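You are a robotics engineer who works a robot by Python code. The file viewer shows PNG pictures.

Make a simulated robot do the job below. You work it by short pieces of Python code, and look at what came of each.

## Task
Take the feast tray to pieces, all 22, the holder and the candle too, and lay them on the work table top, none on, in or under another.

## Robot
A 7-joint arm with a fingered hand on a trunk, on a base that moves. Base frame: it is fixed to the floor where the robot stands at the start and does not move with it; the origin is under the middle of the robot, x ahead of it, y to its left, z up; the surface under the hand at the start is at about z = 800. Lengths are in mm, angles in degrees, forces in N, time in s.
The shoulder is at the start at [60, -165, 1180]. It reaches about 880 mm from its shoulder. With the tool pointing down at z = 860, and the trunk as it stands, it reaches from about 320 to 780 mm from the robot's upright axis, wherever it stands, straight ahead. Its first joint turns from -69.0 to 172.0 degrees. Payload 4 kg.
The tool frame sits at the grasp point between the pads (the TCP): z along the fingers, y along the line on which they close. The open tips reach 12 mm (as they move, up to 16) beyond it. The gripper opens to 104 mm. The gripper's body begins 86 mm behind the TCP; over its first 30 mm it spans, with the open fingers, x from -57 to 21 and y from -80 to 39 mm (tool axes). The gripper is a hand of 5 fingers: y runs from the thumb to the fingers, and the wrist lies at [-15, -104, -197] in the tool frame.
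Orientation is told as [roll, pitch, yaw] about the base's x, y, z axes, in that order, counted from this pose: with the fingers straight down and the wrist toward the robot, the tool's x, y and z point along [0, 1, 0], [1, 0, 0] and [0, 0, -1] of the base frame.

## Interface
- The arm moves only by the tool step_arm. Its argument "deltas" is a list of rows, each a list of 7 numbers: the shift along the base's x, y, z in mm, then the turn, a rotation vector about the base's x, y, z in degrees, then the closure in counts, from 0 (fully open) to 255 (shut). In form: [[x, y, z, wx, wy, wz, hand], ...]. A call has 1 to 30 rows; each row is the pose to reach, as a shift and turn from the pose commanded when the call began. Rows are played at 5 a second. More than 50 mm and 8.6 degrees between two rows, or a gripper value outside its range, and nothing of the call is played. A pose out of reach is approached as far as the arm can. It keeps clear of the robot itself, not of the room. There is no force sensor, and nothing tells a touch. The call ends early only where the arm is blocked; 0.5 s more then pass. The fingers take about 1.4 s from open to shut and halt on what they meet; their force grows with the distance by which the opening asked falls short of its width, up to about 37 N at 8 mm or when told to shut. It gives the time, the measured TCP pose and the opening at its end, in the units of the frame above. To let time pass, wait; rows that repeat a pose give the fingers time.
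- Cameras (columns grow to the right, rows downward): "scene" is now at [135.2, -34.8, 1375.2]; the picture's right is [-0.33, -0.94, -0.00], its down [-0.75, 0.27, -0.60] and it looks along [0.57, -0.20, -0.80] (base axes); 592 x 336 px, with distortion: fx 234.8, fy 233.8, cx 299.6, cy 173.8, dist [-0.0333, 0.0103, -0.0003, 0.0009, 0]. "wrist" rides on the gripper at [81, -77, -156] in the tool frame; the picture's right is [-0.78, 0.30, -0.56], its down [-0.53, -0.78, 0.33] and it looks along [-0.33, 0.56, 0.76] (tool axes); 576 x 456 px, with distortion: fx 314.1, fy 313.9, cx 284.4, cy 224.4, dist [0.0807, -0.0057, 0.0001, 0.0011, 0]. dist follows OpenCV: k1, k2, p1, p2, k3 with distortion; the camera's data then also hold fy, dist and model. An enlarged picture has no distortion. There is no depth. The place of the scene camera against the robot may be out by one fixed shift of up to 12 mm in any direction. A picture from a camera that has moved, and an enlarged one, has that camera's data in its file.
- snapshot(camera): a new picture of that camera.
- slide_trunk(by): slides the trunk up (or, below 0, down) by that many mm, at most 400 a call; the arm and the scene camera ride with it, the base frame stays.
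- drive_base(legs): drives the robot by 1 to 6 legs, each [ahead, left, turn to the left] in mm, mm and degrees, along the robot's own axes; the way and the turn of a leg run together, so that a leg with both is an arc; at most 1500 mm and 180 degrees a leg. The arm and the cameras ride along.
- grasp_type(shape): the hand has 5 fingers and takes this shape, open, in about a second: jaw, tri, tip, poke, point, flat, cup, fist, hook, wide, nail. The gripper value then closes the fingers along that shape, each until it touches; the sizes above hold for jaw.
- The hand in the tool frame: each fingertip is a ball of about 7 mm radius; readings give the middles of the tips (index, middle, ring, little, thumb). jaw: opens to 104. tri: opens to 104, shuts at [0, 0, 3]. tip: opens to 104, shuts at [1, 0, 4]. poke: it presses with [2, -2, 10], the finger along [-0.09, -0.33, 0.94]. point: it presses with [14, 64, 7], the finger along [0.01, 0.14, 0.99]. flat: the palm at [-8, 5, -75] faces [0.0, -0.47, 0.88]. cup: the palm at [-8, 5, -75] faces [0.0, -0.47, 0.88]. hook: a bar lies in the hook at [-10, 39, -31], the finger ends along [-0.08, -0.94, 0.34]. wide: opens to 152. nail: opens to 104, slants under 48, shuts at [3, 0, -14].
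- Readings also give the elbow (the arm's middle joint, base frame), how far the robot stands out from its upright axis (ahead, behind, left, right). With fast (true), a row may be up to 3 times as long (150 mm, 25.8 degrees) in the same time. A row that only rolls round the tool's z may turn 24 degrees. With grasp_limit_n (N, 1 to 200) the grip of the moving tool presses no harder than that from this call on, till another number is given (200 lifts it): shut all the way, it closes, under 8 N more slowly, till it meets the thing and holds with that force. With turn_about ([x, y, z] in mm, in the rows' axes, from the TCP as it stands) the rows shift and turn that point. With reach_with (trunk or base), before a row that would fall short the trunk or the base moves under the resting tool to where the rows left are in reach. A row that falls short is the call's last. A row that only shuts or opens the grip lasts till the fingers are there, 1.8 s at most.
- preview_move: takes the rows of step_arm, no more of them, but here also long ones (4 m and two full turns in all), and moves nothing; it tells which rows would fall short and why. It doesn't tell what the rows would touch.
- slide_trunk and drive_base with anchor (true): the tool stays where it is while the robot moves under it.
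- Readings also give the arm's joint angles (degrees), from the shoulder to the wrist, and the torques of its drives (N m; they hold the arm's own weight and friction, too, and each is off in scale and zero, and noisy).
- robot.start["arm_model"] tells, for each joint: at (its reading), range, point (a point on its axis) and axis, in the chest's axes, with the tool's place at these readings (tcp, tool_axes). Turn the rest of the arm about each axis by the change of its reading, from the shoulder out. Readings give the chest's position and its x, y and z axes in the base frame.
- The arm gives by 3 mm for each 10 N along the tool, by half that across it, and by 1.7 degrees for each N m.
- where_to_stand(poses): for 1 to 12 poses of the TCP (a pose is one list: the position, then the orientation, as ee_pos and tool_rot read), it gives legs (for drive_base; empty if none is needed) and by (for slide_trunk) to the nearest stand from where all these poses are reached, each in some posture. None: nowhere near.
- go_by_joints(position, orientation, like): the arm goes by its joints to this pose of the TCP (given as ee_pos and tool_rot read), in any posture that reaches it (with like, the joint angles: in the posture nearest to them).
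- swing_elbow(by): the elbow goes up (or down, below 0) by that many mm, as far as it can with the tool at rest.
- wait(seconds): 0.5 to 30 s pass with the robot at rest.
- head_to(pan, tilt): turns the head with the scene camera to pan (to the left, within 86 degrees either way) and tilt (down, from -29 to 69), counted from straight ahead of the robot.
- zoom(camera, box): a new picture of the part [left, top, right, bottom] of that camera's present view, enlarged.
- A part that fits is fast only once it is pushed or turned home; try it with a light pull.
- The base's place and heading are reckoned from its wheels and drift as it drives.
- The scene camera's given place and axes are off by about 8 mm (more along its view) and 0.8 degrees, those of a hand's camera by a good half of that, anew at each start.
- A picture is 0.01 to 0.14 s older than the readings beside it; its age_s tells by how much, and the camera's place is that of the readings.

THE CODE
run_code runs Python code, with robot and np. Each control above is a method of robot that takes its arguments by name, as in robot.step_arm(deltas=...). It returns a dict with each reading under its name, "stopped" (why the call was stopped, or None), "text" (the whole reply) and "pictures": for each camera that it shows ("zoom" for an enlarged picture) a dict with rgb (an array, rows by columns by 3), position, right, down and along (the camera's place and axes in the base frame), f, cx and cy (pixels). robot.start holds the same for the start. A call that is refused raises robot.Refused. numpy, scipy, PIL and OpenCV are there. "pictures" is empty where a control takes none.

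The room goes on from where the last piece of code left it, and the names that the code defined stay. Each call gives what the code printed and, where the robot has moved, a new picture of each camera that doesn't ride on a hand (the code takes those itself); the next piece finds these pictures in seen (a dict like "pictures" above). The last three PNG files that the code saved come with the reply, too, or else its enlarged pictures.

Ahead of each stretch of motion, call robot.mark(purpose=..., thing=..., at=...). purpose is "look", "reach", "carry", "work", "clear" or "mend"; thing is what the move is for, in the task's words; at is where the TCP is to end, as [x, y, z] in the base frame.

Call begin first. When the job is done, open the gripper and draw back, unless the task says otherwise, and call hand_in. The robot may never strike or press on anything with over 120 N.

Request:
begin()

```text
The code runs in /workdir/runs/start0.
t: 0.0
ee_pos: [463.5, -421.2, 1204.5]
tool_rot: [0.0, 0.0, 0.0]
width: 103.4
shape: jaw
fingertips: [[6.5, 58.2, 2.7], [-10.5, 58.6, 4.2], [-27.7, 58.8, 0.3], [-42.7, 57.1, -19.2], [0.1, -58.6, 1.2]]
joint angles: [67.1, 74.5, -18.7, 99.6, 78.3, -104.1, 14.5]
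joint torques: [8.76, 5.42, 5.35, -0.32, -0.36, 0.78, -0.1]
elbow: [157.1, -488.0, 1160.8]
trunk travel left (down, up): [-675.0, 235.0]
robot x, y, heading: [1.6, -2.6, 0.1]
stands out: [540.0, 240.0, 240.0, 564.0]
chest position: [2.9, -4.6, 1179.6]
chest axes: [[1.0, 0.0, -0.0017], [0.0, 1.0, 0.004], [0.0017, -0.004, 1.0]]
head pan, tilt: [-19.4, 52.8]
at 0 s; pictures: scene
```

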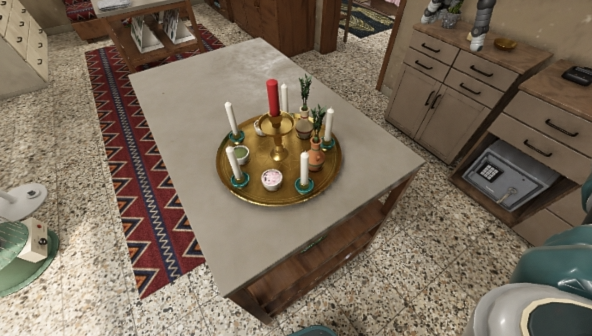

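```python
print(robot.start.keys())
print(robot.start['text'])
print(robot.start['arm_model'])
for k,v in robot.start['pictures'].items():
    print(k,{a:b for a,b in v.items() if a!='rgb'})
z=robot.zoom(camera='scene',box=[200,65,360,215])
print(z['text'])
for k,v in z['pictures'].items():
    print(k,v['rgb'].shape,{a:b for a,b in v.items() if a!='rgb'})
```

```text
dict_keys(['stopped', 'text', 't', 'ee_pos', 'tool_rot', 'width', 'shape', 'fingertips', 'joint angles', 'joint torques', 'elbow', 'trunk travel left (down, up)', 'robot x, y, heading', 'stands out', 'chest position', 'chest axes', 'head pan, tilt', 'pictures', 'arm_model'])
t: 0.0
ee_pos: [463.5, -421.2, 1204.5]
tool_rot: [0.0, 0.0, 0.0]
width: 103.4
shape: jaw
fingertips: [[6.5, 58.2, 2.7], [-10.5, 58.6, 4.2], [-27.7, 58.8, 0.3], [-42.7, 57.1, -19.2], [0.1, -58.6, 1.2]]
joint angles: [67.1, 74.5, -18.7, 99.6, 78.3, -104.1, 14.5]
joint torques: [8.76, 5.42, 5.35, -0.32, -0.36, 0.78, -0.1]
elbow: [157.1, -488.0, 1160.8]
trunk travel left (down, up): [-675.0, 235.0]
robot x, y, heading: [1.6, -2.6, 0.1]
stands out: [540.0, 240.0, 240.0, 564.0]
chest position: [2.9, -4.6, 1179.6]
chest axes: [[1.0, 0.0, -0.0017], [0.0, 1.0, 0.004], [0.0017, -0.004, 1.0]]
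head pan, tilt: [-19.4, 52.8]
{'at': [67.08, 74.48, -18.68, 99.59, 78.3, -104.08, 14.49], 'range': [[-66.0, 170.0], [-23.0, 147.0], [-147.0, 147.0], [2.0, 144.0], [-164.0, 164.0], [-115.0, 115.0], [-172.0, 172.0]], 'point': [[58.0, -90.2, 0.4], [58.0, -160.2, 0.7], [83.2, -258.6, -9.5], [155.0, -486.2, -18.3], [223.6, -479.5, 60.0], [354.5, -425.5, 225.2], [387.7, -425.8, 181.4]], 'axis': [[0.0, -1.0, 0.004], [-0.3879, -0.0037, -0.9217], [0.2467, -0.9639, -0.0999], [-0.7171, -0.2509, 0.6503], [0.6017, 0.2481, 0.7592], [0.1992, -0.9671, 0.1582], [0.6039, -0.006, -0.797]], 'slides': [False, False, False, False, False, False, False], 'tcp': [459.5, -412.0, 28.2], 'tool_axes': [[0.0003, 1.0, -0.0074], [1.0, -0.0002, 0.0026], [0.0026, -0.0074, -1.0]]}
scene {'position': array([ 135.2,  -34.8, 1375.2]), 'right': array([-0.3329, -0.9429, -0.0032]), 'down': array([-0.7524,  0.2677, -0.6018]), 'along': array([ 0.5683, -0.1979, -0.7986]), 'f': 234.8, 'cx': 299.6, 'cy': 173.8, 'fy': 233.8, 'dist': array([-0.0333,  0.0103, -0.0003,  0.0009,  0.    ]), 'model': 'radial', 'age_s': 0.134}
wrist {'position': array([ 385.9, -341.9, 1358.4]), 'right': array([ 0.2961, -0.776 ,  0.557 ]), 'down': array([-0.7781, -0.5342, -0.3306]), 'along': array([ 0.5541, -0.3355, -0.7619]), 'f': 314.1, 'cx': 284.4, 'cy': 224.4, 'fy': 313.9, 'dist': array([ 0.0807, -0.0057,  0.0001,  0.0011,  0.    ]), 'model': 'radial', 'age_s': 0.107}
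2.20 times; it has an f, cx and cy of its own
zoom (335, 592, 3) {'position': array([ 135.2,  -34.8, 1375.2]), 'right': array([-0.3329, -0.9429, -0.0032]), 'down': array([-0.7524,  0.2677, -0.6018]), 'along': array([ 0.5683, -0.1979, -0.7986]), 'f': 515.8, 'cx': 340.0, 'cy': 242.9, 'age_s': 0.134}
at 0 s; pictures: 002_zoom.png
```

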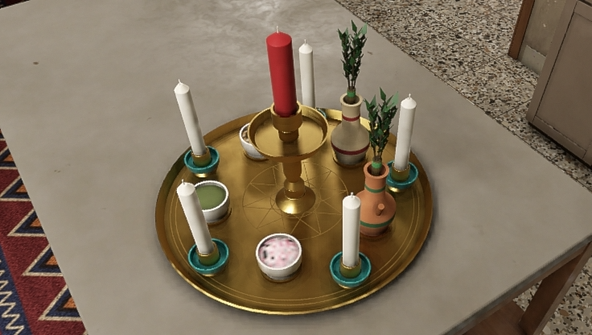

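```python
from PIL import Image
import cv2
def save(p,name,scale=1):
    im=Image.fromarray(p['rgb'])
    if scale!=1: im=im.resize((int(im.width*scale),int(im.height*scale)),Image.LANCZOS)
    im.save(name)
w=robot.snapshot(camera='wrist'); print(w['text'])
W0=w['pictures']['wrist']
save(W0,'w0.png',2)
z1=robot.zoom(camera='scene',box=[240,70,340,160])['pictures']['zoom']
z2=robot.zoom(camera='scene',box=[215,135,345,210])['pictures']['zoom']
save(z1,'z1.png',2);save(z2,'z2.png',2)
```

```text
taken
at 0 s; pictures: w0.png, z1.png, z2.png
```

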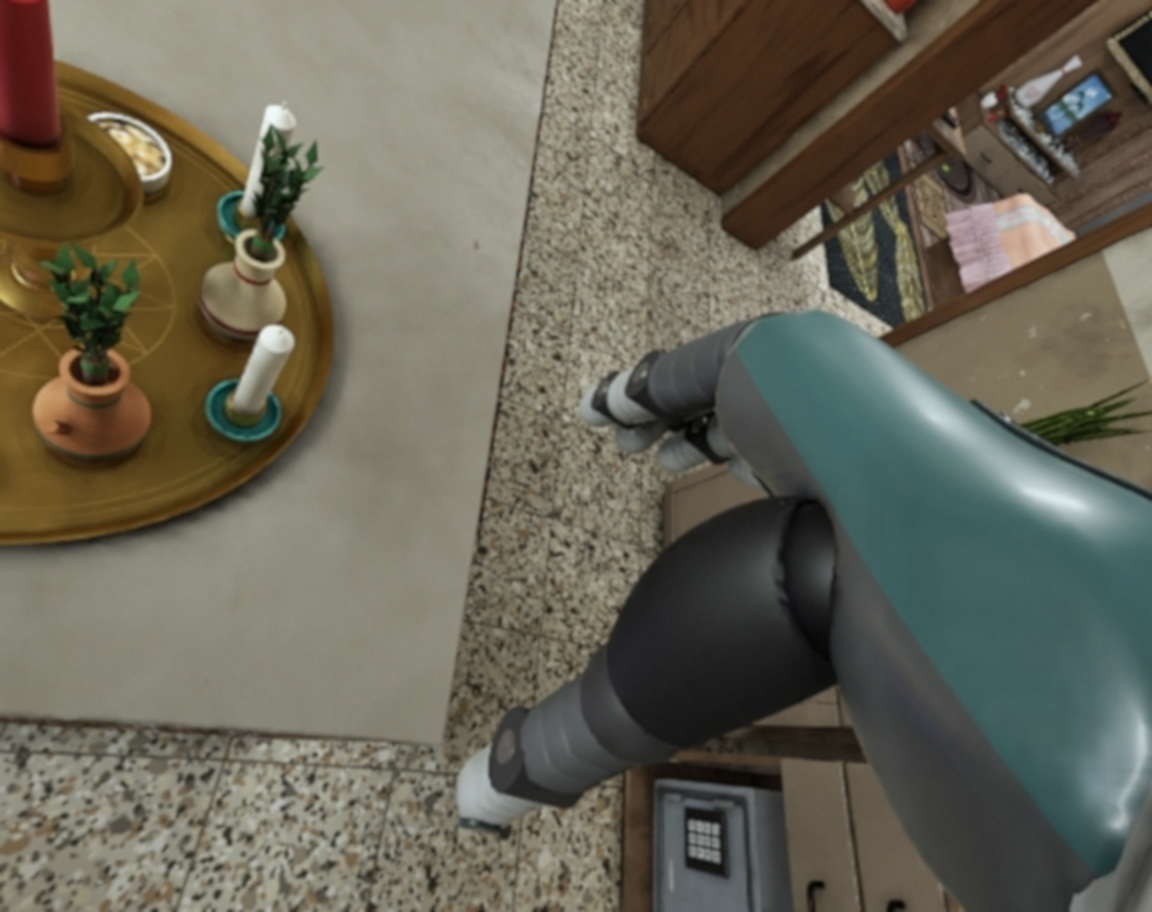

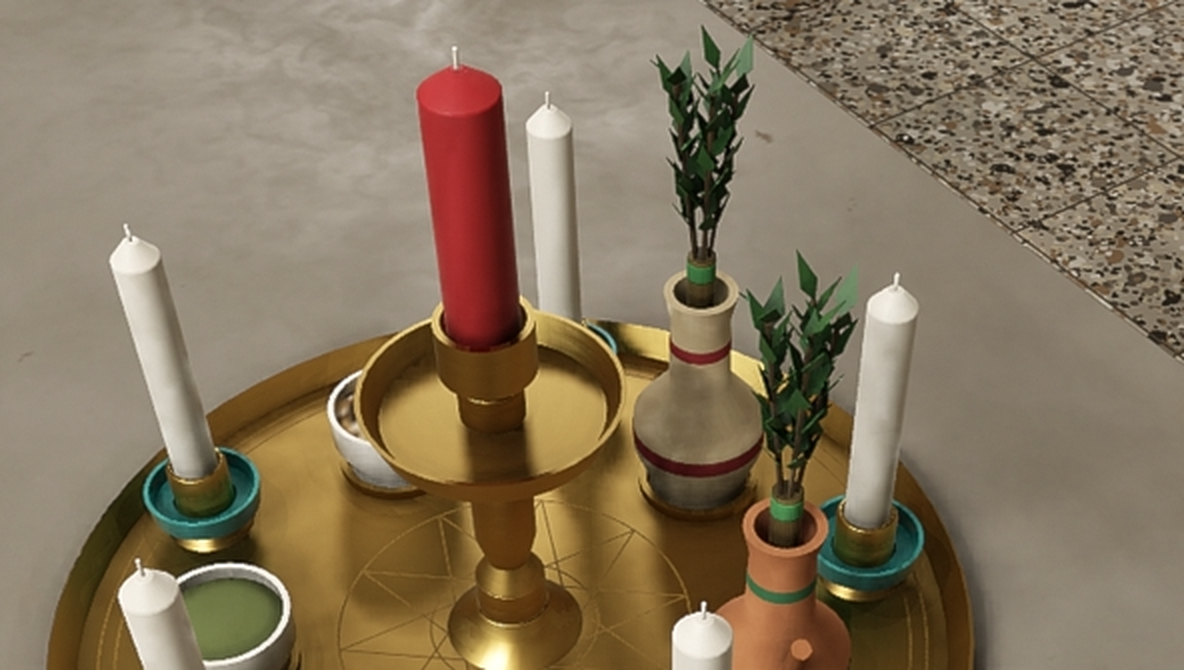

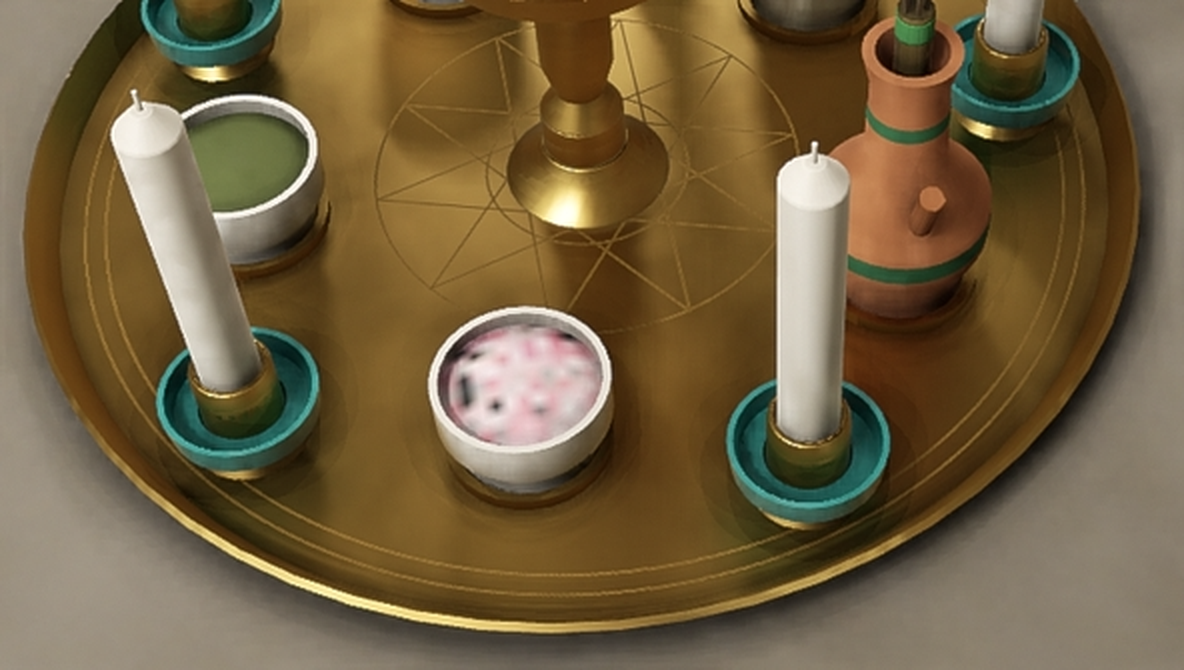

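```python
z3=robot.zoom(camera='scene',box=[250,105,305,165])['pictures']['zoom']
z4=robot.zoom(camera='wrist',box=[0,0,180,240])['pictures']['zoom']
z5=robot.zoom(camera='wrist',box=[0,40,100,170])['pictures']['zoom']
save(z3,'z1.png',2);save(z4,'z2.png',2);save(z5,'z3.png',2)
```

```text
at 0 s; pictures: z1.png, z2.png, z3.png
```

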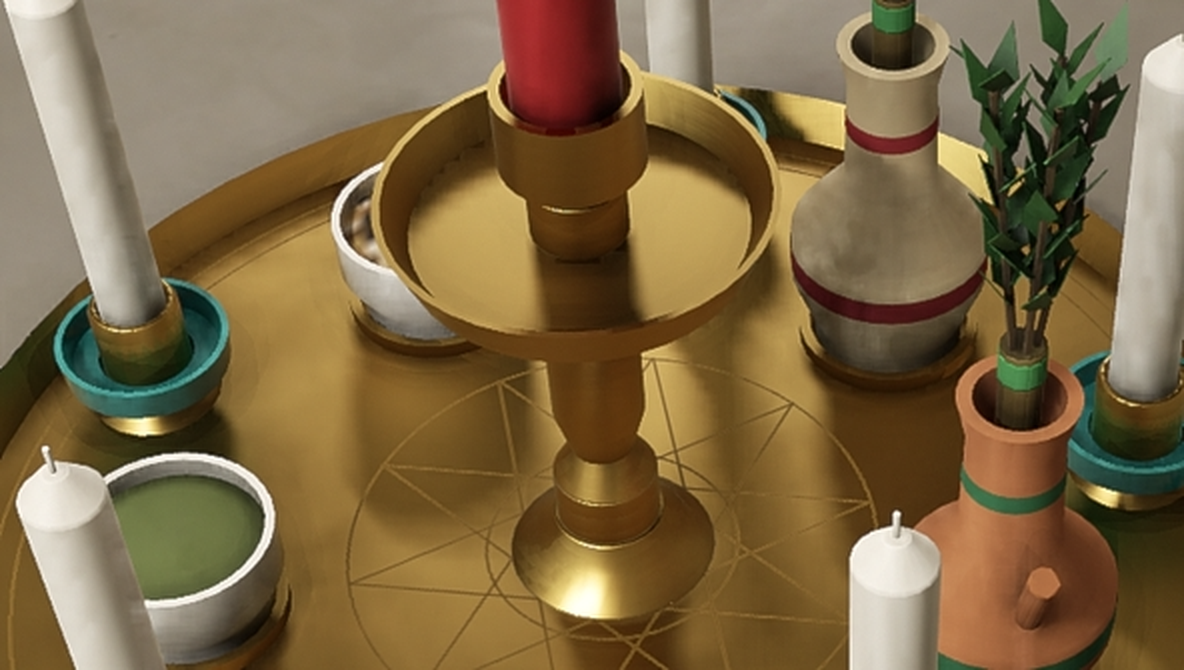

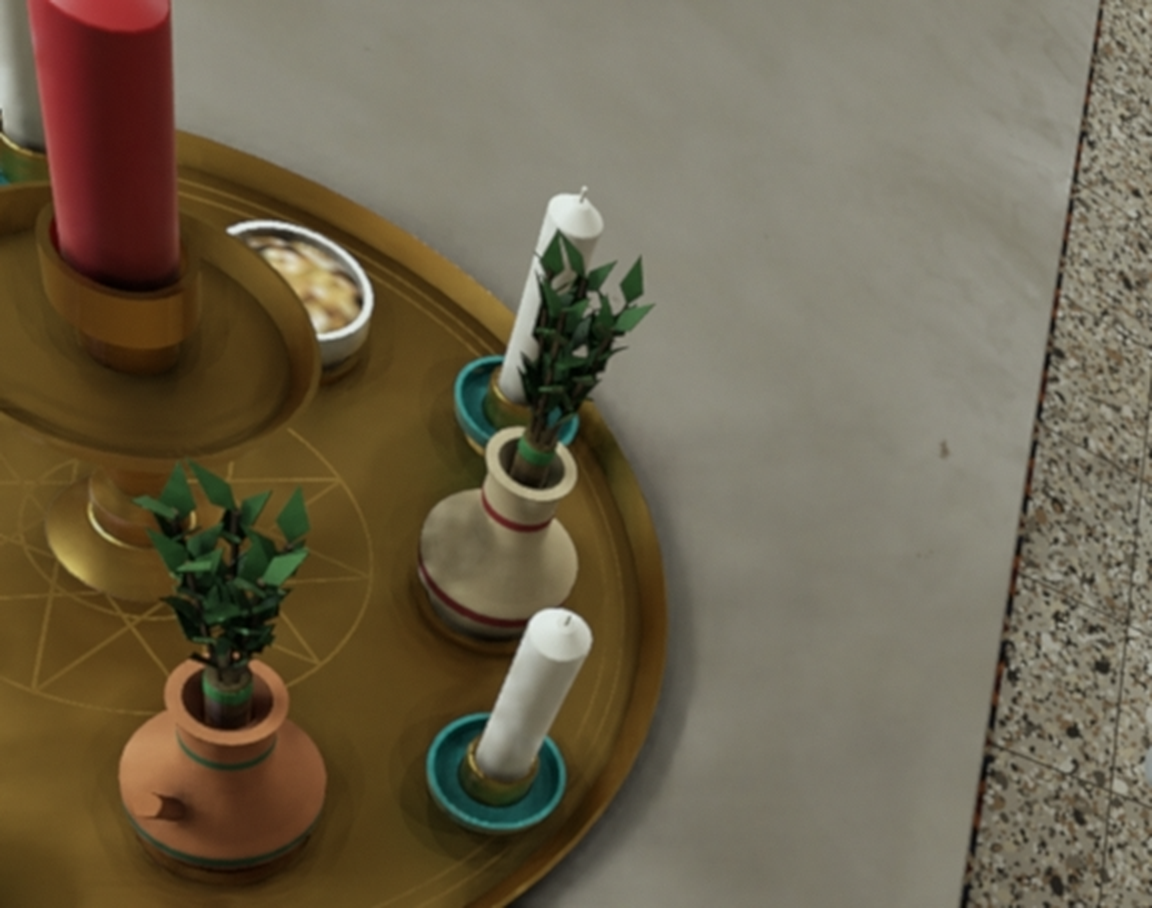

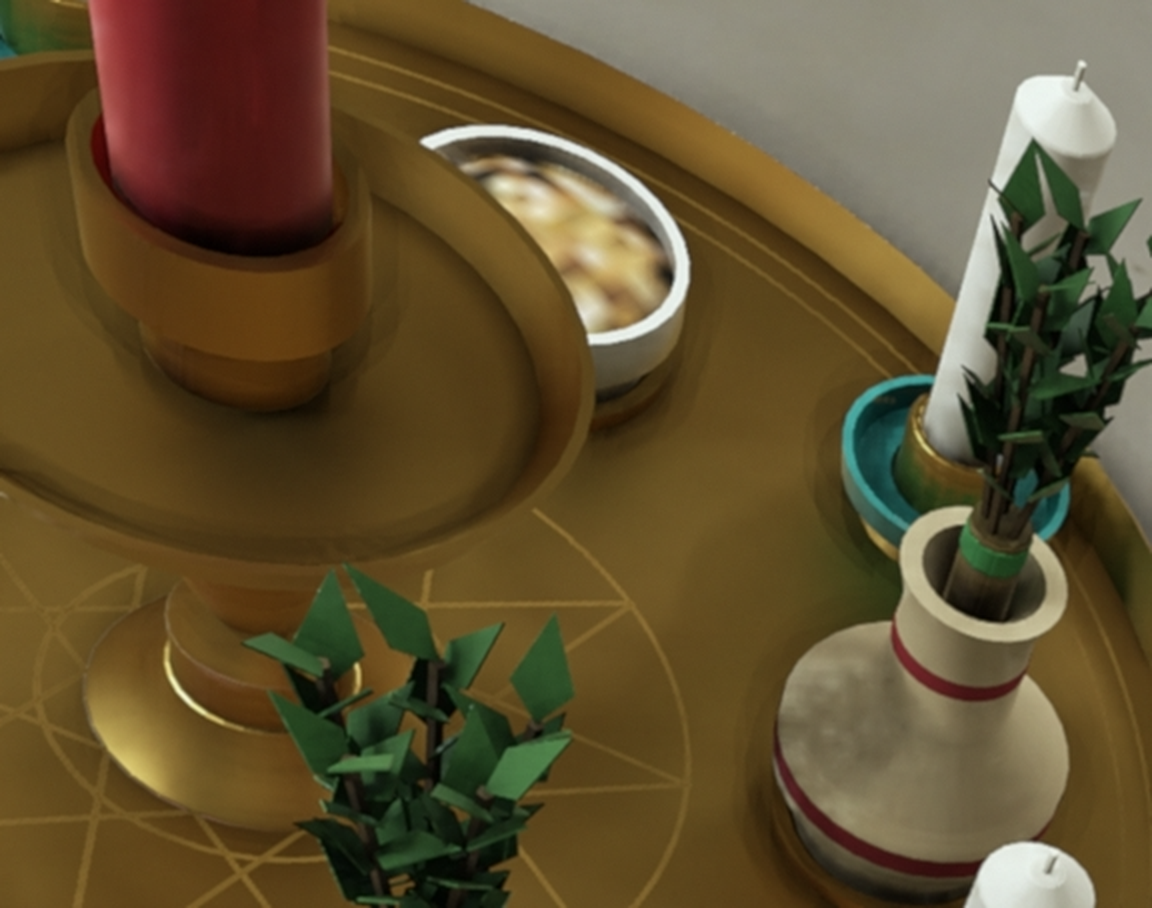

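```python
from scipy.spatial.transform import Rotation as Rot
np.set_printoptions(precision=1,suppress=True,linewidth=150)
S0=robot.start['pictures']['scene']
def ray(p,u,v,s=1):
    u=(u+0.5)/s-0.5; v=(v+0.5)/s-0.5
    fy=p.get('fy',p['f'])
    if 'dist' in p and p['dist'] is not None:
        K=np.array([[p['f'],0,p['cx']],[0,fy,p['cy']],[0,0,1]])
        x,y=cv2.undistortPoints(np.array([[[u,v]]],float),K,np.array(p['dist'],float))[0,0]
    else:
        x=(u-p['cx'])/p['f'];y=(v-p['cy'])/fy
    d=x*np.array(p['right'])+y*np.array(p['down'])+np.array(p['along'])
    return np.array(p['position'],float),d/np.linalg.norm(d)
def onz(p,u,v,z,s=1):
    o,d=ray(p,u,v,s); return o+d*(z-o[2])/d[2]
def proj(p,X,s=1):
    X=np.atleast_2d(np.array(X,float))-p['position']
    c=np.stack([X@p['right'],X@p['down'],X@p['along']],1)
    fy=p.get('fy',p['f'])
    K=np.array([[p['f'],0,p['cx']],[0,fy,p['cy']],[0,0,1]])
    d=np.array(p['dist'],float) if 'dist' in p and p['dist'] is not None else np.zeros(5)
    uv=cv2.projectPoints(c,np.zeros(3),np.zeros(3),K,d)[0][:,0]
    return (uv+0.5)*s-0.5
def tri(*rays):
    A=np.zeros((3,3));b=np.zeros(3)
    for o,d in rays:
        M=np.eye(3)-np.outer(d,d);A+=M;b+=M@o
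    X=np.linalg.solve(A,b)
    return X,[round(float(np.linalg.norm(np.cross(X-o,d))),1) for o,d in rays]
pts={'farwick':((547,93),(585,187)),'rightwick':((897,273),(569,617)),'spot':((763,135),(944,449)),'beige':((701,291),(531,463)),'orange':((785,527),(227,698)),'spout':((802,650),(150,806))}
for k,(a,b) in pts.items():
    print(k,*tri(ray(z1,*a,2),ray(z4,*b,2)))
print('corner',*tri(ray(S0,425,160),ray(W0,443,742,2)))
for uv in [(425,160),(222,296),(128,76),(259,37)]:
    print(uv,onz(S0,*uv,800))
for uv in [(443,742),(0,716),(556,0),(500,400)]:
    print(uv,onz(W0,*uv,800,2))
```

```text
farwick [ 778.3 -207.3  969.8] [1.4, 1.4]
rightwick [ 616.8 -295.9  969.7] [0.6, 0.6]
spot [ 951.9 -379.6  808.2] [2.1, 2.1]
beige [ 694.7 -246.1  918.9] [1.3, 1.3]
orange [ 554.5 -228.   917.6] [1.2, 1.2]
spout [ 523.9 -224.7  882.2] [1.1, 1.1]
corner [ 461.1 -574.5  802.1] [1.0, 1.0]
(425, 160) [ 461.6 -577.3  800. ]
(222, 296) [280.3  99.  800. ]
(128, 76) [1348.4  382.9  800. ]
(259, 37) [1529.9 -283.4  800. ]
(443, 742) [ 462.2 -574.7  800. ]
(0, 716) [ 382.5 -296.   800. ]
(556, 0) [1496.7 -291.3  800. ]
(500, 400) [ 793.8 -487.6  800. ]
at 0 s; pictures: none, as the robot has not moved
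```

```python
zs=robot.zoom(camera='scene',box=[0,0,592,336])['pictures']['zoom']
save(zs,'z1.png',2)
def topdown(p,z,x0,x1,y0,y1,res=1.0,name='top.png',grid=50):
    xs=np.arange(x1,x0,-res);ys=np.arange(y1,y0,-res)
    X,Y=np.meshgrid(xs,ys,indexing='ij')
    P=np.stack([X.ravel(),Y.ravel(),np.full(X.size,z)],1)
    uv=proj(p,P).reshape(X.shape+(2,)).astype(np.float32)
    im=cv2.remap(p['rgb'],uv[...,0],uv[...,1],cv2.INTER_CUBIC)
    im=np.ascontiguousarray(im)
    if grid:
        for x in np.arange(np.ceil(x0/grid)*grid,x1,grid):
            r=int((x1-x)/res); im[r:r+1,::3]=(255,255,0); cv2.putText(im,str(int(x)),(2,r-2),0,0.4,(255,255,0),1)
        for y in np.arange(np.ceil(y0/grid)*grid,y1,grid):
            c=int((y1-y)/res); im[::3,c:c+1]=(255,255,0); cv2.putText(im,str(int(y)),(c+2,12),0,0.4,(255,255,0),1)
    Image.fromarray(im).save(name)
topdown(S0,803,200,1600,-650,450,1.25,'top.png',100)
for k,uv,z in [('left wick',(127,226),970),('nearleft wick',(138,561),970),('near wick',(704,603),970),('red',(455,47),1130)]:
    print(k,onz(z1,*uv,z,2))
```

```text
left wick [742.8 -27.2 970. ]
nearleft wick [561.5  -2.7 970. ]
near wick [ 482.5 -169.4  970. ]
red [ 551.3 -122.9 1130. ]
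at 0 s; pictures: z1.png, top.png
```

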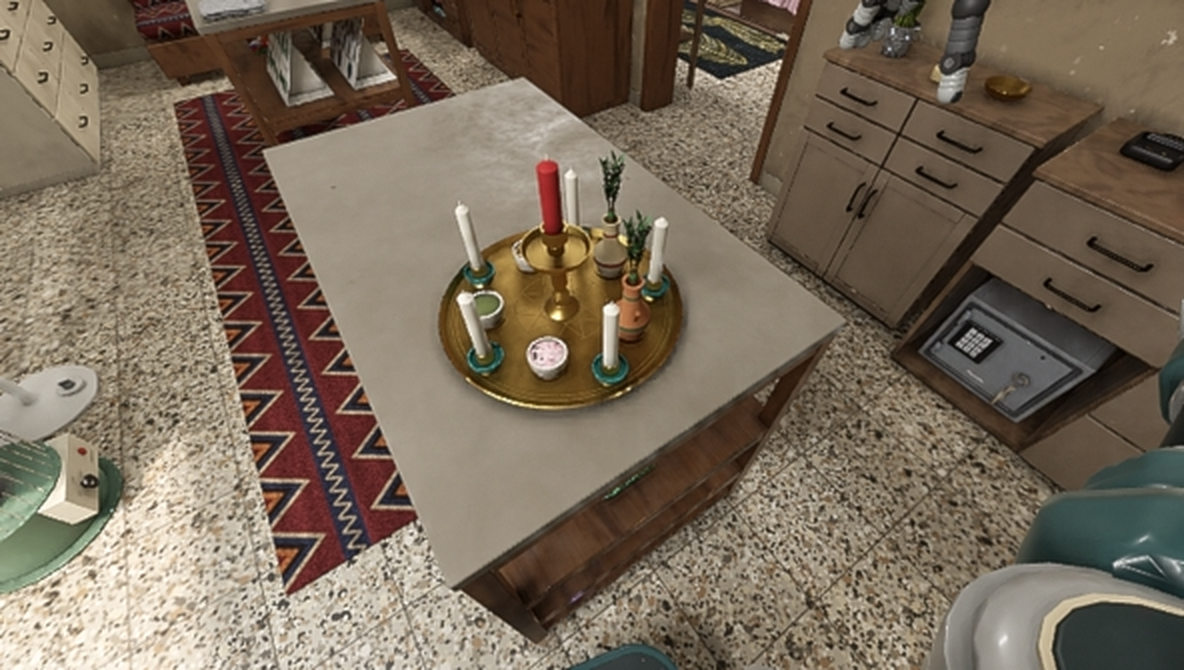

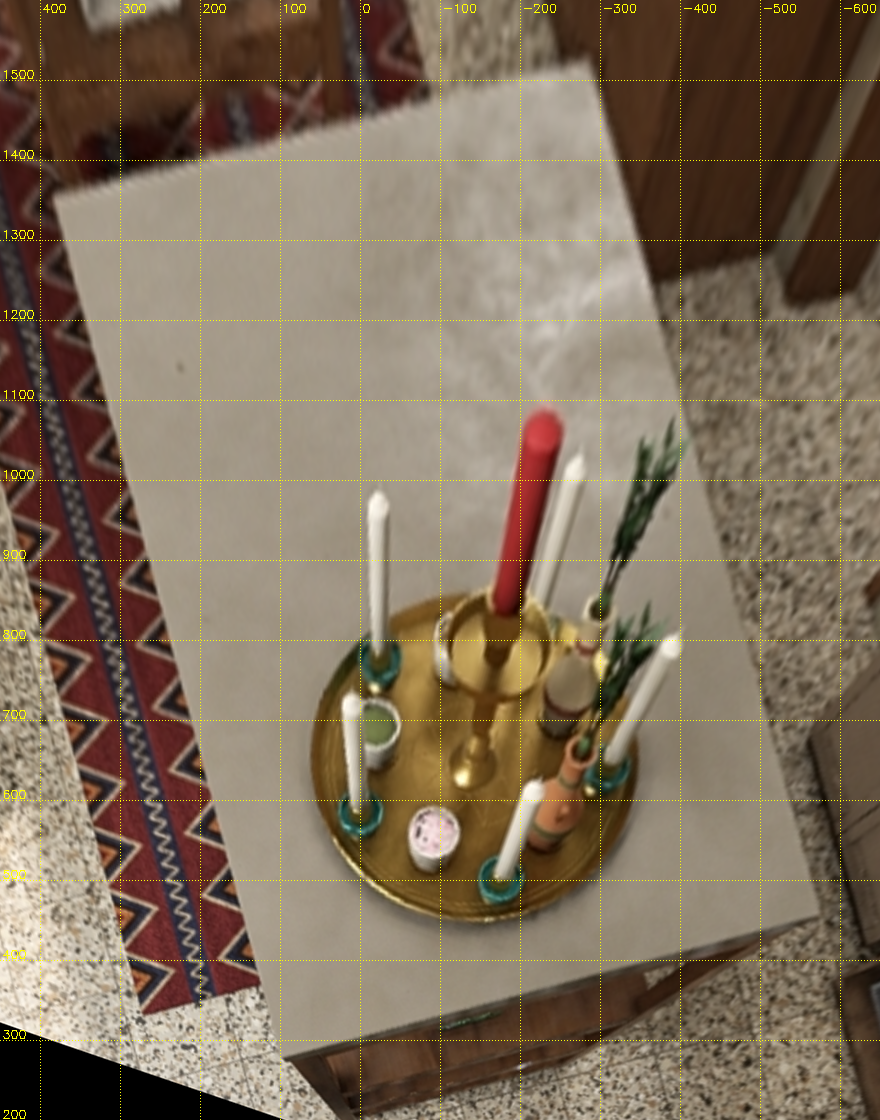

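```python
C=np.array([636.4,-140.5])
def prof(p,u,v,c,s=2):
    o,d=ray(p,u,v,s)
    n=np.array([c[0]-o[0],c[1]-o[1],0]);n/=np.linalg.norm(n)
    t=((np.array([c[0],c[1],0])-o)@n)/(d@n)
    X=o+t*d
    lat=np.array([n[1],-n[0],0])
    return round(float((X-np.array([c[0],c[1],0]))@lat),1),round(float(X[2]),1)
print('red wick',prof(z1,455,47,C),prof(z1,456,68,C),'shoulder',prof(z1,417,95,C),prof(z1,502,93,C))
for k,a,b in [('holder rim',(487,92),(644,88)),('holder cup bottom',(497,162),(648,160)),('neck',(529,205),(629,203)),('neck bottom',(531,232),(629,230)),('dish rim',(371,205),(781,195)),('dish floor',(408,232),(752,222)),('stem',(547,365),(641,360)),('collar top',(553,478),(658,475)),('collar bot',(556,510),(663,506)),('foot',(512,550),(714,545))]:
    print(k,prof(z3,*a,C),prof(z3,*b,C))
def circfit(P):
    P=np.array(P)[:,:2];A=np.c_[2*P,np.ones(len(P))];s=np.linalg.lstsq(A,(P**2).sum(1),rcond=None)[0]
    r=np.sqrt(s[2]+s[0]**2+s[1]**2);return s[:2],round(float(r),1),round(float(np.std(np.linalg.norm(P-s[:2],axis=1))),2)
for z in [805,815,820,825,830]:
    print('tray rim',z,circfit([onz(z2,*uv,z,2) for uv in [(23,235),(100,430),(300,585),(580,632),(850,570),(1070,385),(1140,180),(1090,15),(120,20)]]))
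for z in [800,805,810]:
    print('engraved',z,circfit([onz(z3,*uv,z,2) for uv in [(349,585),(387,466),(503,381),(650,360),(790,404),(870,502)]]))
for z in [830,835,840,845]:
    print('near cup rim',z,circfit([onz(z2,*uv,z,2) for uv in [(727,445),(890,440),(806,508),(750,485),(870,482),(760,392),(862,390)]]))
    print('nl cup rim',z,circfit([onz(z2,*uv,z,2) for uv in [(157,400),(319,383),(235,456),(180,440),(300,430),(270,329)]]))
    print('pink bowl rim',z,circfit([onz(z2,*uv,z,2) for uv in [(429,382),(612,380),(520,306),(520,458),(455,437),(587,434),(455,328),(585,327)]]))
    print('green bowl rim',z,circfit([onz(z2,*uv,z,2) for uv in [(318,152),(240,95),(240,218),(298,112),(297,195),(185,108)]]))
```

```text
red wick (0.4, 1079.9) (0.1, 1072.8) shoulder (-13.3, 1064.5) (13.9, 1063.0)
holder rim (-18.6, 974.8) (19.1, 971.9)
holder cup bottom (-18.5, 953.4) (18.7, 949.8)
neck (-12.0, 938.9) (13.1, 936.6)
neck bottom (-12.4, 930.1) (12.5, 927.8)
dish rim (-51.0, 943.4) (51.8, 934.8)
dish floor (-43.1, 933.7) (44.2, 926.7)
stem (-12.6, 883.4) (12.6, 881.9)
collar top (-15.0, 839.7) (14.6, 836.7)
collar bot (-15.3, 826.5) (15.3, 823.7)
foot (-29.5, 811.4) (29.3, 804.8)
tray rim 805 (array([ 649.1, -144.6]), 202.7, 1.81)
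tray rim 815 (array([ 640. , -142.6]), 199.2, 1.78)
tray rim 820 (array([ 635.5, -141.7]), 197.4, 1.76)
tray rim 825 (array([ 631. , -140.7]), 195.6, 1.75)
tray rim 830 (array([ 626.5, -139.8]), 193.9, 1.73)
engraved 800 (array([ 644.7, -142.2]), 78.2, 0.28)
engraved 805 (array([ 640.3, -141.2]), 77.5, 0.28)
engraved 810 (array([ 635.9, -140.3]), 76.8, 0.27)
near cup rim 830 (array([ 483.5, -170.1]), 25.5, 0.6)
nl cup rim 830 (array([563.6,  -2.7]), 25.9, 0.52)
pink bowl rim 830 (array([537.2, -89.6]), 30.4, 0.76)
green bowl rim 830 (array([666.1, -19. ]), 30.5, 0.7)
near cup rim 835 (array([ 480.3, -168.9]), 25.3, 0.59)
nl cup rim 835 (array([559.7,  -3. ]), 25.7, 0.52)
pink bowl rim 835 (array([533.5, -89.1]), 30.1, 0.76)
green bowl rim 835 (array([661.3, -19.2]), 30.2, 0.69)
near cup rim 840 (array([ 477.1, -167.6]), 25.0, 0.59)
nl cup rim 840 (array([555.8,  -3.3]), 25.5, 0.51)
pink bowl rim 840 (array([529.8, -88.6]), 29.8, 0.75)
green bowl rim 840 (array([656.4, -19.3]), 30.0, 0.69)
near cup rim 845 (array([ 473.9, -166.4]), 24.8, 0.58)
nl cup rim 845 (array([551.8,  -3.6]), 25.2, 0.51)
pink bowl rim 845 (array([526.2, -88.1]), 29.5, 0.74)
green bowl rim 845 (array([651.5, -19.5]), 29.7, 0.68)
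at 0 s; pictures: none, as the robot has not moved
```

```python
za=robot.zoom(camera='scene',box=[280,145,335,200])['pictures']['zoom']
zb=robot.zoom(camera='scene',box=[285,72,345,135])['pictures']['zoom']
zc=robot.zoom(camera='wrist',box=[85,55,175,230])['pictures']['zoom']
save(za,'z1.png',2);save(zb,'z2.png',2);save(zc,'z3.png',2)
```

```text
at 0 s; pictures: z1.png, z2.png, z3.png
```

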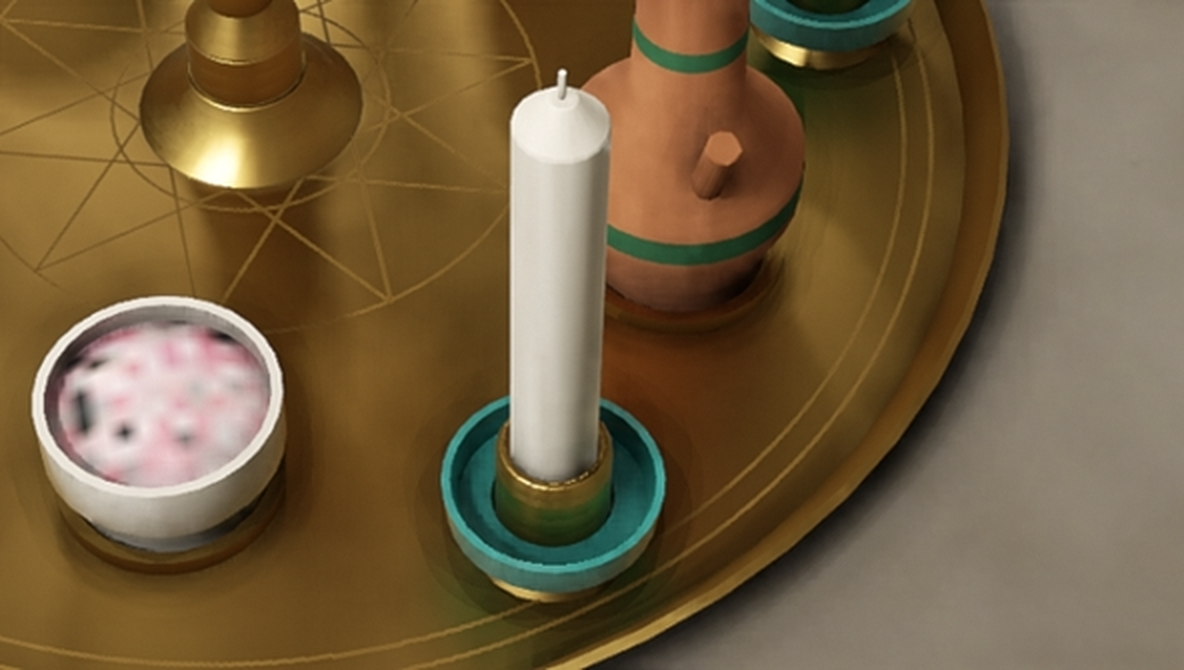

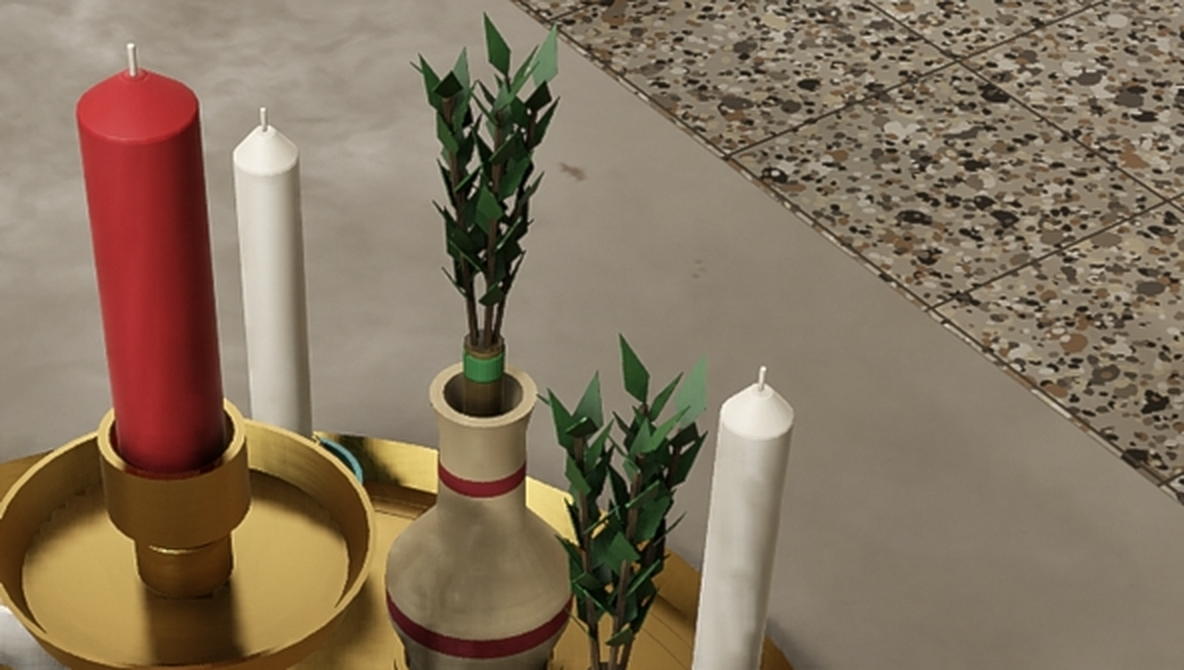

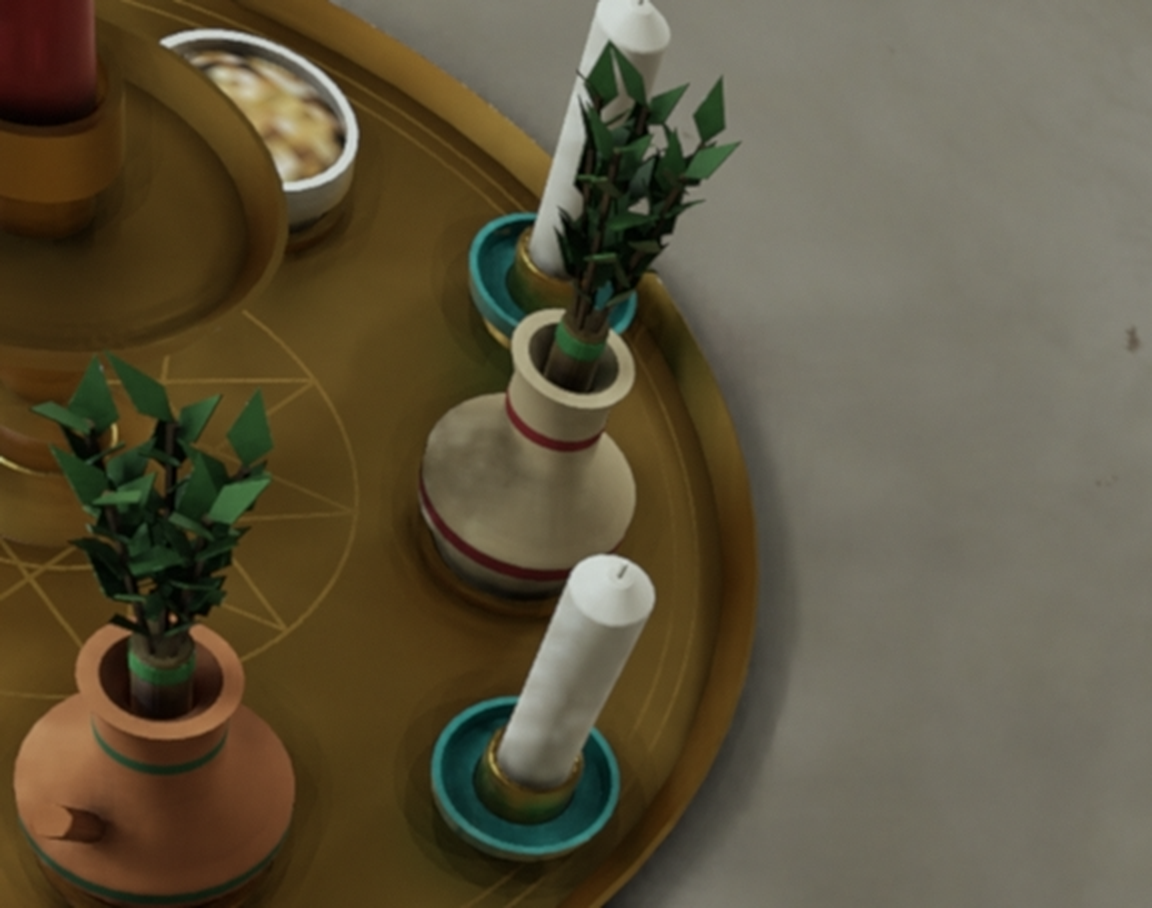

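```python
from scipy.optimize import least_squares
def zr(p,c,uvs,s=2,z0=850):
    def f(x):
        return [np.linalg.norm(onz(p,*uv,x[0],s)[:2]-c)-x[1] for uv in uvs]
    r=least_squares(f,[z0,20]);return r.x,np.abs(r.fun).max().round(1)
cN=np.array([482.5,-169.4])
print('ring rim',zr(za,cN,[(441,485),(665,480),(550,567),(470,537),(635,535),(500,397),(605,398)]))
print('ring lower edge',zr(za,cN,[(550,592),(470,560),(630,560),(443,500),(662,500)]))
print('socket top',zr(za,cN,[(497,445),(613,443),(553,490),(515,478),(595,477)]))
print('socket at ring floor',zr(za,cN,[(493,503),(612,503),(551,546),(510,533),(594,533)]))
print('foot',zr(za,cN,[(545,602),(510,594),(492,578),(590,592)]))
print('candle shoulder',zr(za,cN,[(510,125),(611,125),(560,165),(525,153),(597,153)],z0=950))
cB=np.array([694.7,-246.1]);cO=np.array([554.5,-228.])
print('jug mouth',zr(zb,cB,[(429,393),(538,398),(483,428),(445,417),(523,419),(455,366),(515,369)],z0=920))
print('jug mouth in',zr(zb,cB,[(442,393),(524,397),(483,417)],z0=920))
print('neck band',zr(zb,cB,[(439,465),(526,470),(482,499)],z0=900))
print('belly',prof(zb,385,575,cB),prof(zb,573,590,cB))
print('belly band',zr(zb,cB,[(387,595),(480,642),(568,603),(420,630),(530,633)],z0=850))
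print('band',prof(zb,464,352,cB),prof(zb,504,352,cB),prof(zb,464,372,cB),'top of bundle',prof(zb,484,343,cB),'leaf top',prof(zb,486,12,cB),prof(zb,556,28,cB),prof(zb,418,55,cB),'mid',prof(zb,432,200,cB),prof(zb,545,175,cB))
print('orange leaf top',prof(zb,620,335,cO),prof(zb,707,355,cO),prof(zb,540,395,cO))
print('leaf tips',*tri(ray(zb,707,355,2),ray(zc,259,390,2)),*tri(ray(zb,556,28,2),ray(zc,722,76,2)),*tri(ray(zb,620,335,2),ray(zc,110,355,2)))
print('bundle tops',*tri(ray(zb,484,343,2),ray(zc,586,318,2)),*tri(ray(z3,1023,348,2),ray(zc,162,642,2)))
print('bowl3',circfit([onz(z5,*uv,845,2) for uv in [(420,143),(490,125),(600,157),(670,220),(689,275),(660,325),(600,346)]]),circfit([onz(z3,*uv,845,2) for uv in [(331,215),(345,185),(380,163),(345,252),(385,277)]]))
cP=np.array([526.2,-88.1])
print('bowl rim',zr(za,cP,[(31,400),(284,390),(160,295),(155,498),(70,470),(245,465)]))
print('bowl lower',zr(za,cP,[(160,552),(100,535),(230,527)]))
print('bowl seat',zr(za,cP,[(160,574),(90,550),(250,540),(57,503),(282,490)]))
```

```text
ring rim (array([833.5,  25.5]), np.float64(0.6))
ring lower edge (array([823.9,  25.5]), np.float64(0.8))
socket top (array([846.6,  13.2]), np.float64(0.3))
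socket at ring floor (array([824.7,  14. ]), np.float64(0.3))
foot (array([807.2,  18.2]), np.float64(0.5))
candle shoulder (array([954.5,   9.9]), np.float64(0.1))
jug mouth (array([916.8,  15.8]), np.float64(1.6))
jug mouth in (array([918. ,  12.1]), np.float64(1.3))
neck band (array([888.7,  13.3]), np.float64(1.3))
belly (-29.0, 846.8) (30.9, 841.5)
belly band (array([846.6,  30.4]), np.float64(0.9))
band (-4.6, 931.7) (7.0, 931.9) (-4.5, 924.7) top of bundle (1.2, 934.9) leaf top (0.2, 1035.8) (18.3, 1031.6) (-17.3, 1023.8) mid (-13.7, 981.3) (16.9, 989.3)
orange leaf top (-1.6, 1038.6) (18.0, 1034.6) (-18.8, 1021.3)
leaf tips [ 558.5 -242.6 1035.3] [9.2, 9.2] [ 691.5 -259.4 1038.3] [8.1, 8.1] [ 550.  -222.3 1045.3] [2.3, 2.3]
bundle tops [ 695.4 -246.2  936.2] [1.9, 1.9] [ 554.9 -228.1  934.6] [1.4, 1.4]
bowl3 (array([ 756.4, -116.9]), 28.9, 0.23) (array([ 753.7, -118.9]), 29.6, 0.4)
bowl rim (array([846.2,  28.9]), np.float64(0.9))
bowl lower (array([819.2,  25.4]), np.float64(0.7))
bowl seat (array([812.7,  27.5]), np.float64(0.4))
at 0 s; pictures: none, as the robot has not moved
```

```python
R0=np.array([[0,1,0],[1,0,0],[0,0,-1.]]).T
def Rof(rpy): return Rot.from_euler('xyz',rpy,degrees=True).as_matrix()@R0
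def rpyof(R): return Rot.from_matrix(R@R0.T).as_euler('xyz',degrees=True)
def Rz(a): return Rot.from_euler('z',a,degrees=True).as_matrix()
def RT(yaw,tilt=0):
    # tilt>0: tool x turns upward (handshake)
    return Rz(yaw)@Rot.from_euler('x',tilt,degrees=True).as_matrix()@R0
print(RT(0,90).round(2))
AM=robot.start['arm_model']
AP=np.array(AM['point']);AA=np.array(AM['axis']);AA=AA/np.linalg.norm(AA,axis=1)[:,None];Q0=np.array(AM['at']);QR=np.array(AM['range'])
def fk(q,full=False):
    R=np.eye(3);t=np.zeros(3);pts=[];axs=[]
    for i in range(7):
        p=R@AP[i]+t;a=R@AA[i];pts.append(p);axs.append(a)
        Ri=Rot.from_rotvec(a*np.radians(q[i]-Q0[i])).as_matrix()
        R=Ri@R;t=Ri@(t-p)+p
    P=R@np.array(AM['tcp'])+t;Rt=R@np.array(AM['tool_axes']).T
    return (P,Rt,np.array(pts),np.array(axs)) if full else (P,Rt)
print(fk(Q0))
TH=np.radians(15.1);EU=np.array([np.cos(TH),np.sin(TH)]);EV=np.array([-np.sin(TH),np.cos(TH)])
def uv2(u,v): return C+u*EU+v*EV
def touv(p): return np.array([(np.array(p[:2])-C)@EU,(np.array(p[:2])-C)@EV])
print([touv(p) for p in [(280,99),(461.5,-575),(1348,383),(1530,-283)]])
cur=np.array(robot.start['ee_pos'])
for (u,v,z) in [(165,260,915),(200,260,915),(240,200,915),(165,260,815),(50,-260,815),(100,-260,915),(20,-330,815),(-240,260,815),(-240,0,815)]:
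    p=np.r_[uv2(u,v),z];yaw=np.degrees(np.arctan2(p[1]+165,p[0]-60))
    r=robot.preview_move(deltas=[[*(p-cur),0,0,yaw,0]])
    print((u,v,z),p,round(yaw),r['text'])
zz=robot.zoom(camera='scene',box=[200,240,400,336])['pictures']['zoom'];save(zz,'z1.png',2)
```

```text
[[ 0.  1.  0.]
 [ 0.  0.  1.]
 [ 1.  0. -0.]]
(array([ 459.5, -412. ,   28.2]), array([[ 0.,  1.,  0.],
       [ 1., -0., -0.],
       [-0.,  0., -1.]]))
[array([-281.7,  324.1]), array([-282.1, -373.9]), array([823.4, 320. ]), array([ 825.6, -370.4])]
(165, 260, 915) [728.  153.5 915. ] 25 every row is in reach
fingertips at the last pose, as now bent (base frame): [[777.0, 185.0, 912.0], [785.0, 170.0, 911.0], [792.0, 154.0, 915.0], [797.0, 140.0, 934.0], [674.0, 129.0, 913.0]]
(200, 260, 915) [761.8 162.6 915. ] 25 would fall short: row 1 (row 1: the arm is stretched; short by 12.0 mm and 0.0 degrees; no clear posture reaches the last pose from here; it does with the base 100.0 mm ahead and 0.0 to the left; it does with the tool turned by [13.0, -27.0, 0.0] degrees about the base axes; with reach_with the robot looks for a place from which the rows are in reach)
fingertips at the last pose, as now bent (base frame): [[811.0, 193.0, 912.0], [819.0, 178.0, 911.0], [826.0, 163.0, 915.0], [830.0, 149.0, 934.0], [707.0, 138.0, 913.0]]
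(240, 200, 915) [816.  115.1 915. ] 20 would fall short: row 1 (row 1: the arm is stretched; short by 56.0 mm and 1.0 degrees; no clear posture reaches the last pose from here; it does with the base 100.0 mm ahead and 0.0 to the left; with reach_with the robot looks for a place from which the rows are in reach)
fingertips at the last pose, as now bent (base frame): [[867.0, 142.0, 912.0], [874.0, 126.0, 911.0], [880.0, 110.0, 915.0], [883.0, 95.0, 934.0], [759.0, 95.0, 913.0]]
(165, 260, 815) [728.  153.5 815. ] 25 every row is in reach
fingertips at the last pose, as now bent (base frame): [[777.0, 185.0, 812.0], [785.0, 170.0, 811.0], [792.0, 154.0, 815.0], [797.0, 140.0, 834.0], [674.0, 129.0, 813.0]]
(50, -260, 815) [ 752.4 -378.5  815. ] -17 every row is in reach
fingertips at the last pose, as now bent (base frame): [[808.0, -389.0, 812.0], [804.0, -406.0, 811.0], [799.0, -422.0, 815.0], [793.0, -436.0, 834.0], [695.0, -360.0, 813.0]]
(100, -260, 915) [ 800.7 -365.5  915. ] -15 would fall short: row 1 (row 1: the arm is stretched; short by 4.0 mm and 0.0 degrees; the last pose is in reach with the trunk moved by -50.0 mm; with reach_with the robot looks for a place from which the rows are in reach)
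fingertips at the last pose, as now bent (base frame): [[857.0, -374.0, 912.0], [854.0, -391.0, 911.0], [849.0, -407.0, 915.0], [843.0, -421.0, 934.0], [743.0, -349.0, 913.0]]
(20, -330, 815) [ 741.7 -453.9  815. ] -23 every row is in reach
fingertips at the last pose, as now bent (base frame): [[796.0, -470.0, 812.0], [791.0, -486.0, 811.0], [784.0, -502.0, 815.0], [776.0, -515.0, 834.0], [686.0, -430.0, 813.0]]
(-240, 260, 815) [337.  48. 815.] 38 would fall short: row 1 (row 1: joint 4 at its end (1 is at the shoulder); short by 264.0 mm and 15.0 degrees; another posture of the arm reaches the last pose; with reach_with the robot looks for a place from which the rows are in reach)
fingertips at the last pose, as now bent (base frame): [[378.0, 89.0, 812.0], [389.0, 76.0, 811.0], [400.0, 63.0, 815.0], [407.0, 49.0, 834.0], [289.0, 13.0, 813.0]]
(-240, 0, 815) [ 404.7 -203.   815. ] -6 every row is in reach
fingertips at the last pose, as now bent (base frame): [[462.0, -203.0, 812.0], [461.0, -220.0, 811.0], [459.0, -236.0, 815.0], [455.0, -251.0, 834.0], [345.0, -196.0, 813.0]]
at 0 s; pictures: scene, z1.png
```

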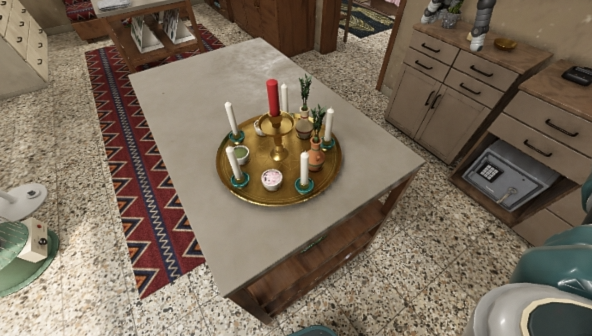

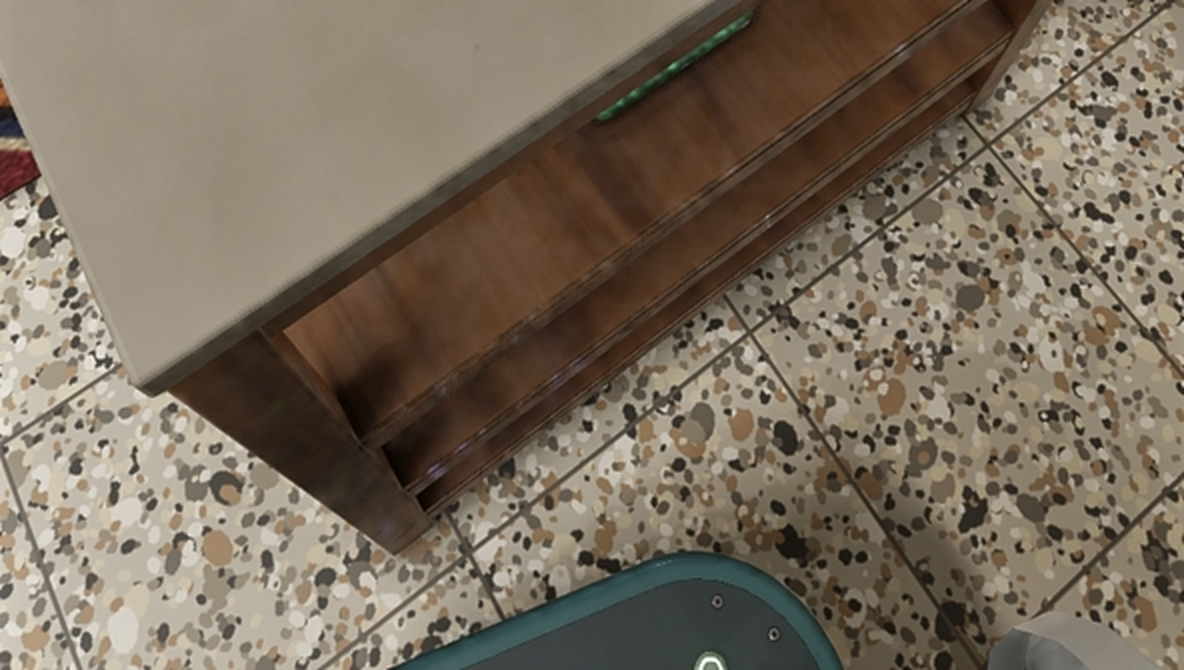

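```python
robot.mark(purpose='reach',thing='the red candle',at=[636,-140,1045])
r=robot.grasp_type(shape='tri');print(r['text'])
w=robot.snapshot(camera='wrist')['pictures']['wrist'];save(w,'w.png',2)
zh=robot.zoom(camera='scene',box=[400,0,540,80])['pictures']['zoom'];save(zh,'z1.png',2)
Rm=Rof(r['tool_rot']);tips=np.array(r['ee_pos'])+np.array(r['fingertips'])@Rm.T
print(tips);print(proj(zh,tips,2));print(proj(w,tips,2))
```

```text
t: 0.9
ee_pos: [463.0, -420.9, 1204.6]
tool_rot: [0.1, 0.1, 0.0]
width: 102.2
shape: tri
fingertips: [[7.8, 57.3, 2.3], [-8.8, 59.3, 3.6], [-24.8, -7.0, -50.3], [-35.3, -8.4, -55.0], [0.1, -58.6, 1.2]]
joint angles: [67.1, 74.5, -18.7, 99.6, 78.4, -104.2, 14.6]
joint torques: [9.09, 5.46, 5.21, -0.42, -0.41, 0.71, -0.12]
elbow: [157.1, -488.0, 1160.8]
trunk travel left (down, up): [-675.0, 235.0]
robot x, y, heading: [1.6, -2.6, 0.1]
stands out: [539.0, 240.0, 240.0, 564.0]
chest position: [2.8, -4.6, 1179.6]
chest axes: [[1.0, 0.0, -0.0016], [0.0, 1.0, 0.004], [0.0016, -0.004, 1.0]]
head pan, tilt: [-19.4, 52.8]
[[ 520.3 -413.1 1202.2]
 [ 522.3 -429.7 1200.9]
 [ 456.1 -445.8 1254.9]
 [ 454.7 -456.3 1259.6]
 [ 404.4 -420.8 1203.5]]
[[199.  182.5]
 [250.8 176.1]
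 [669.5 -26.1]
 [733.9 -60.2]
 [611.1 391.9]]
[[593.1 405.7]
 [627.8 428.8]
 [751.6 594.2]
 [797.  617.3]
 [489.3 774.9]]
at 1 s; pictures: scene, w.png, z1.png
```

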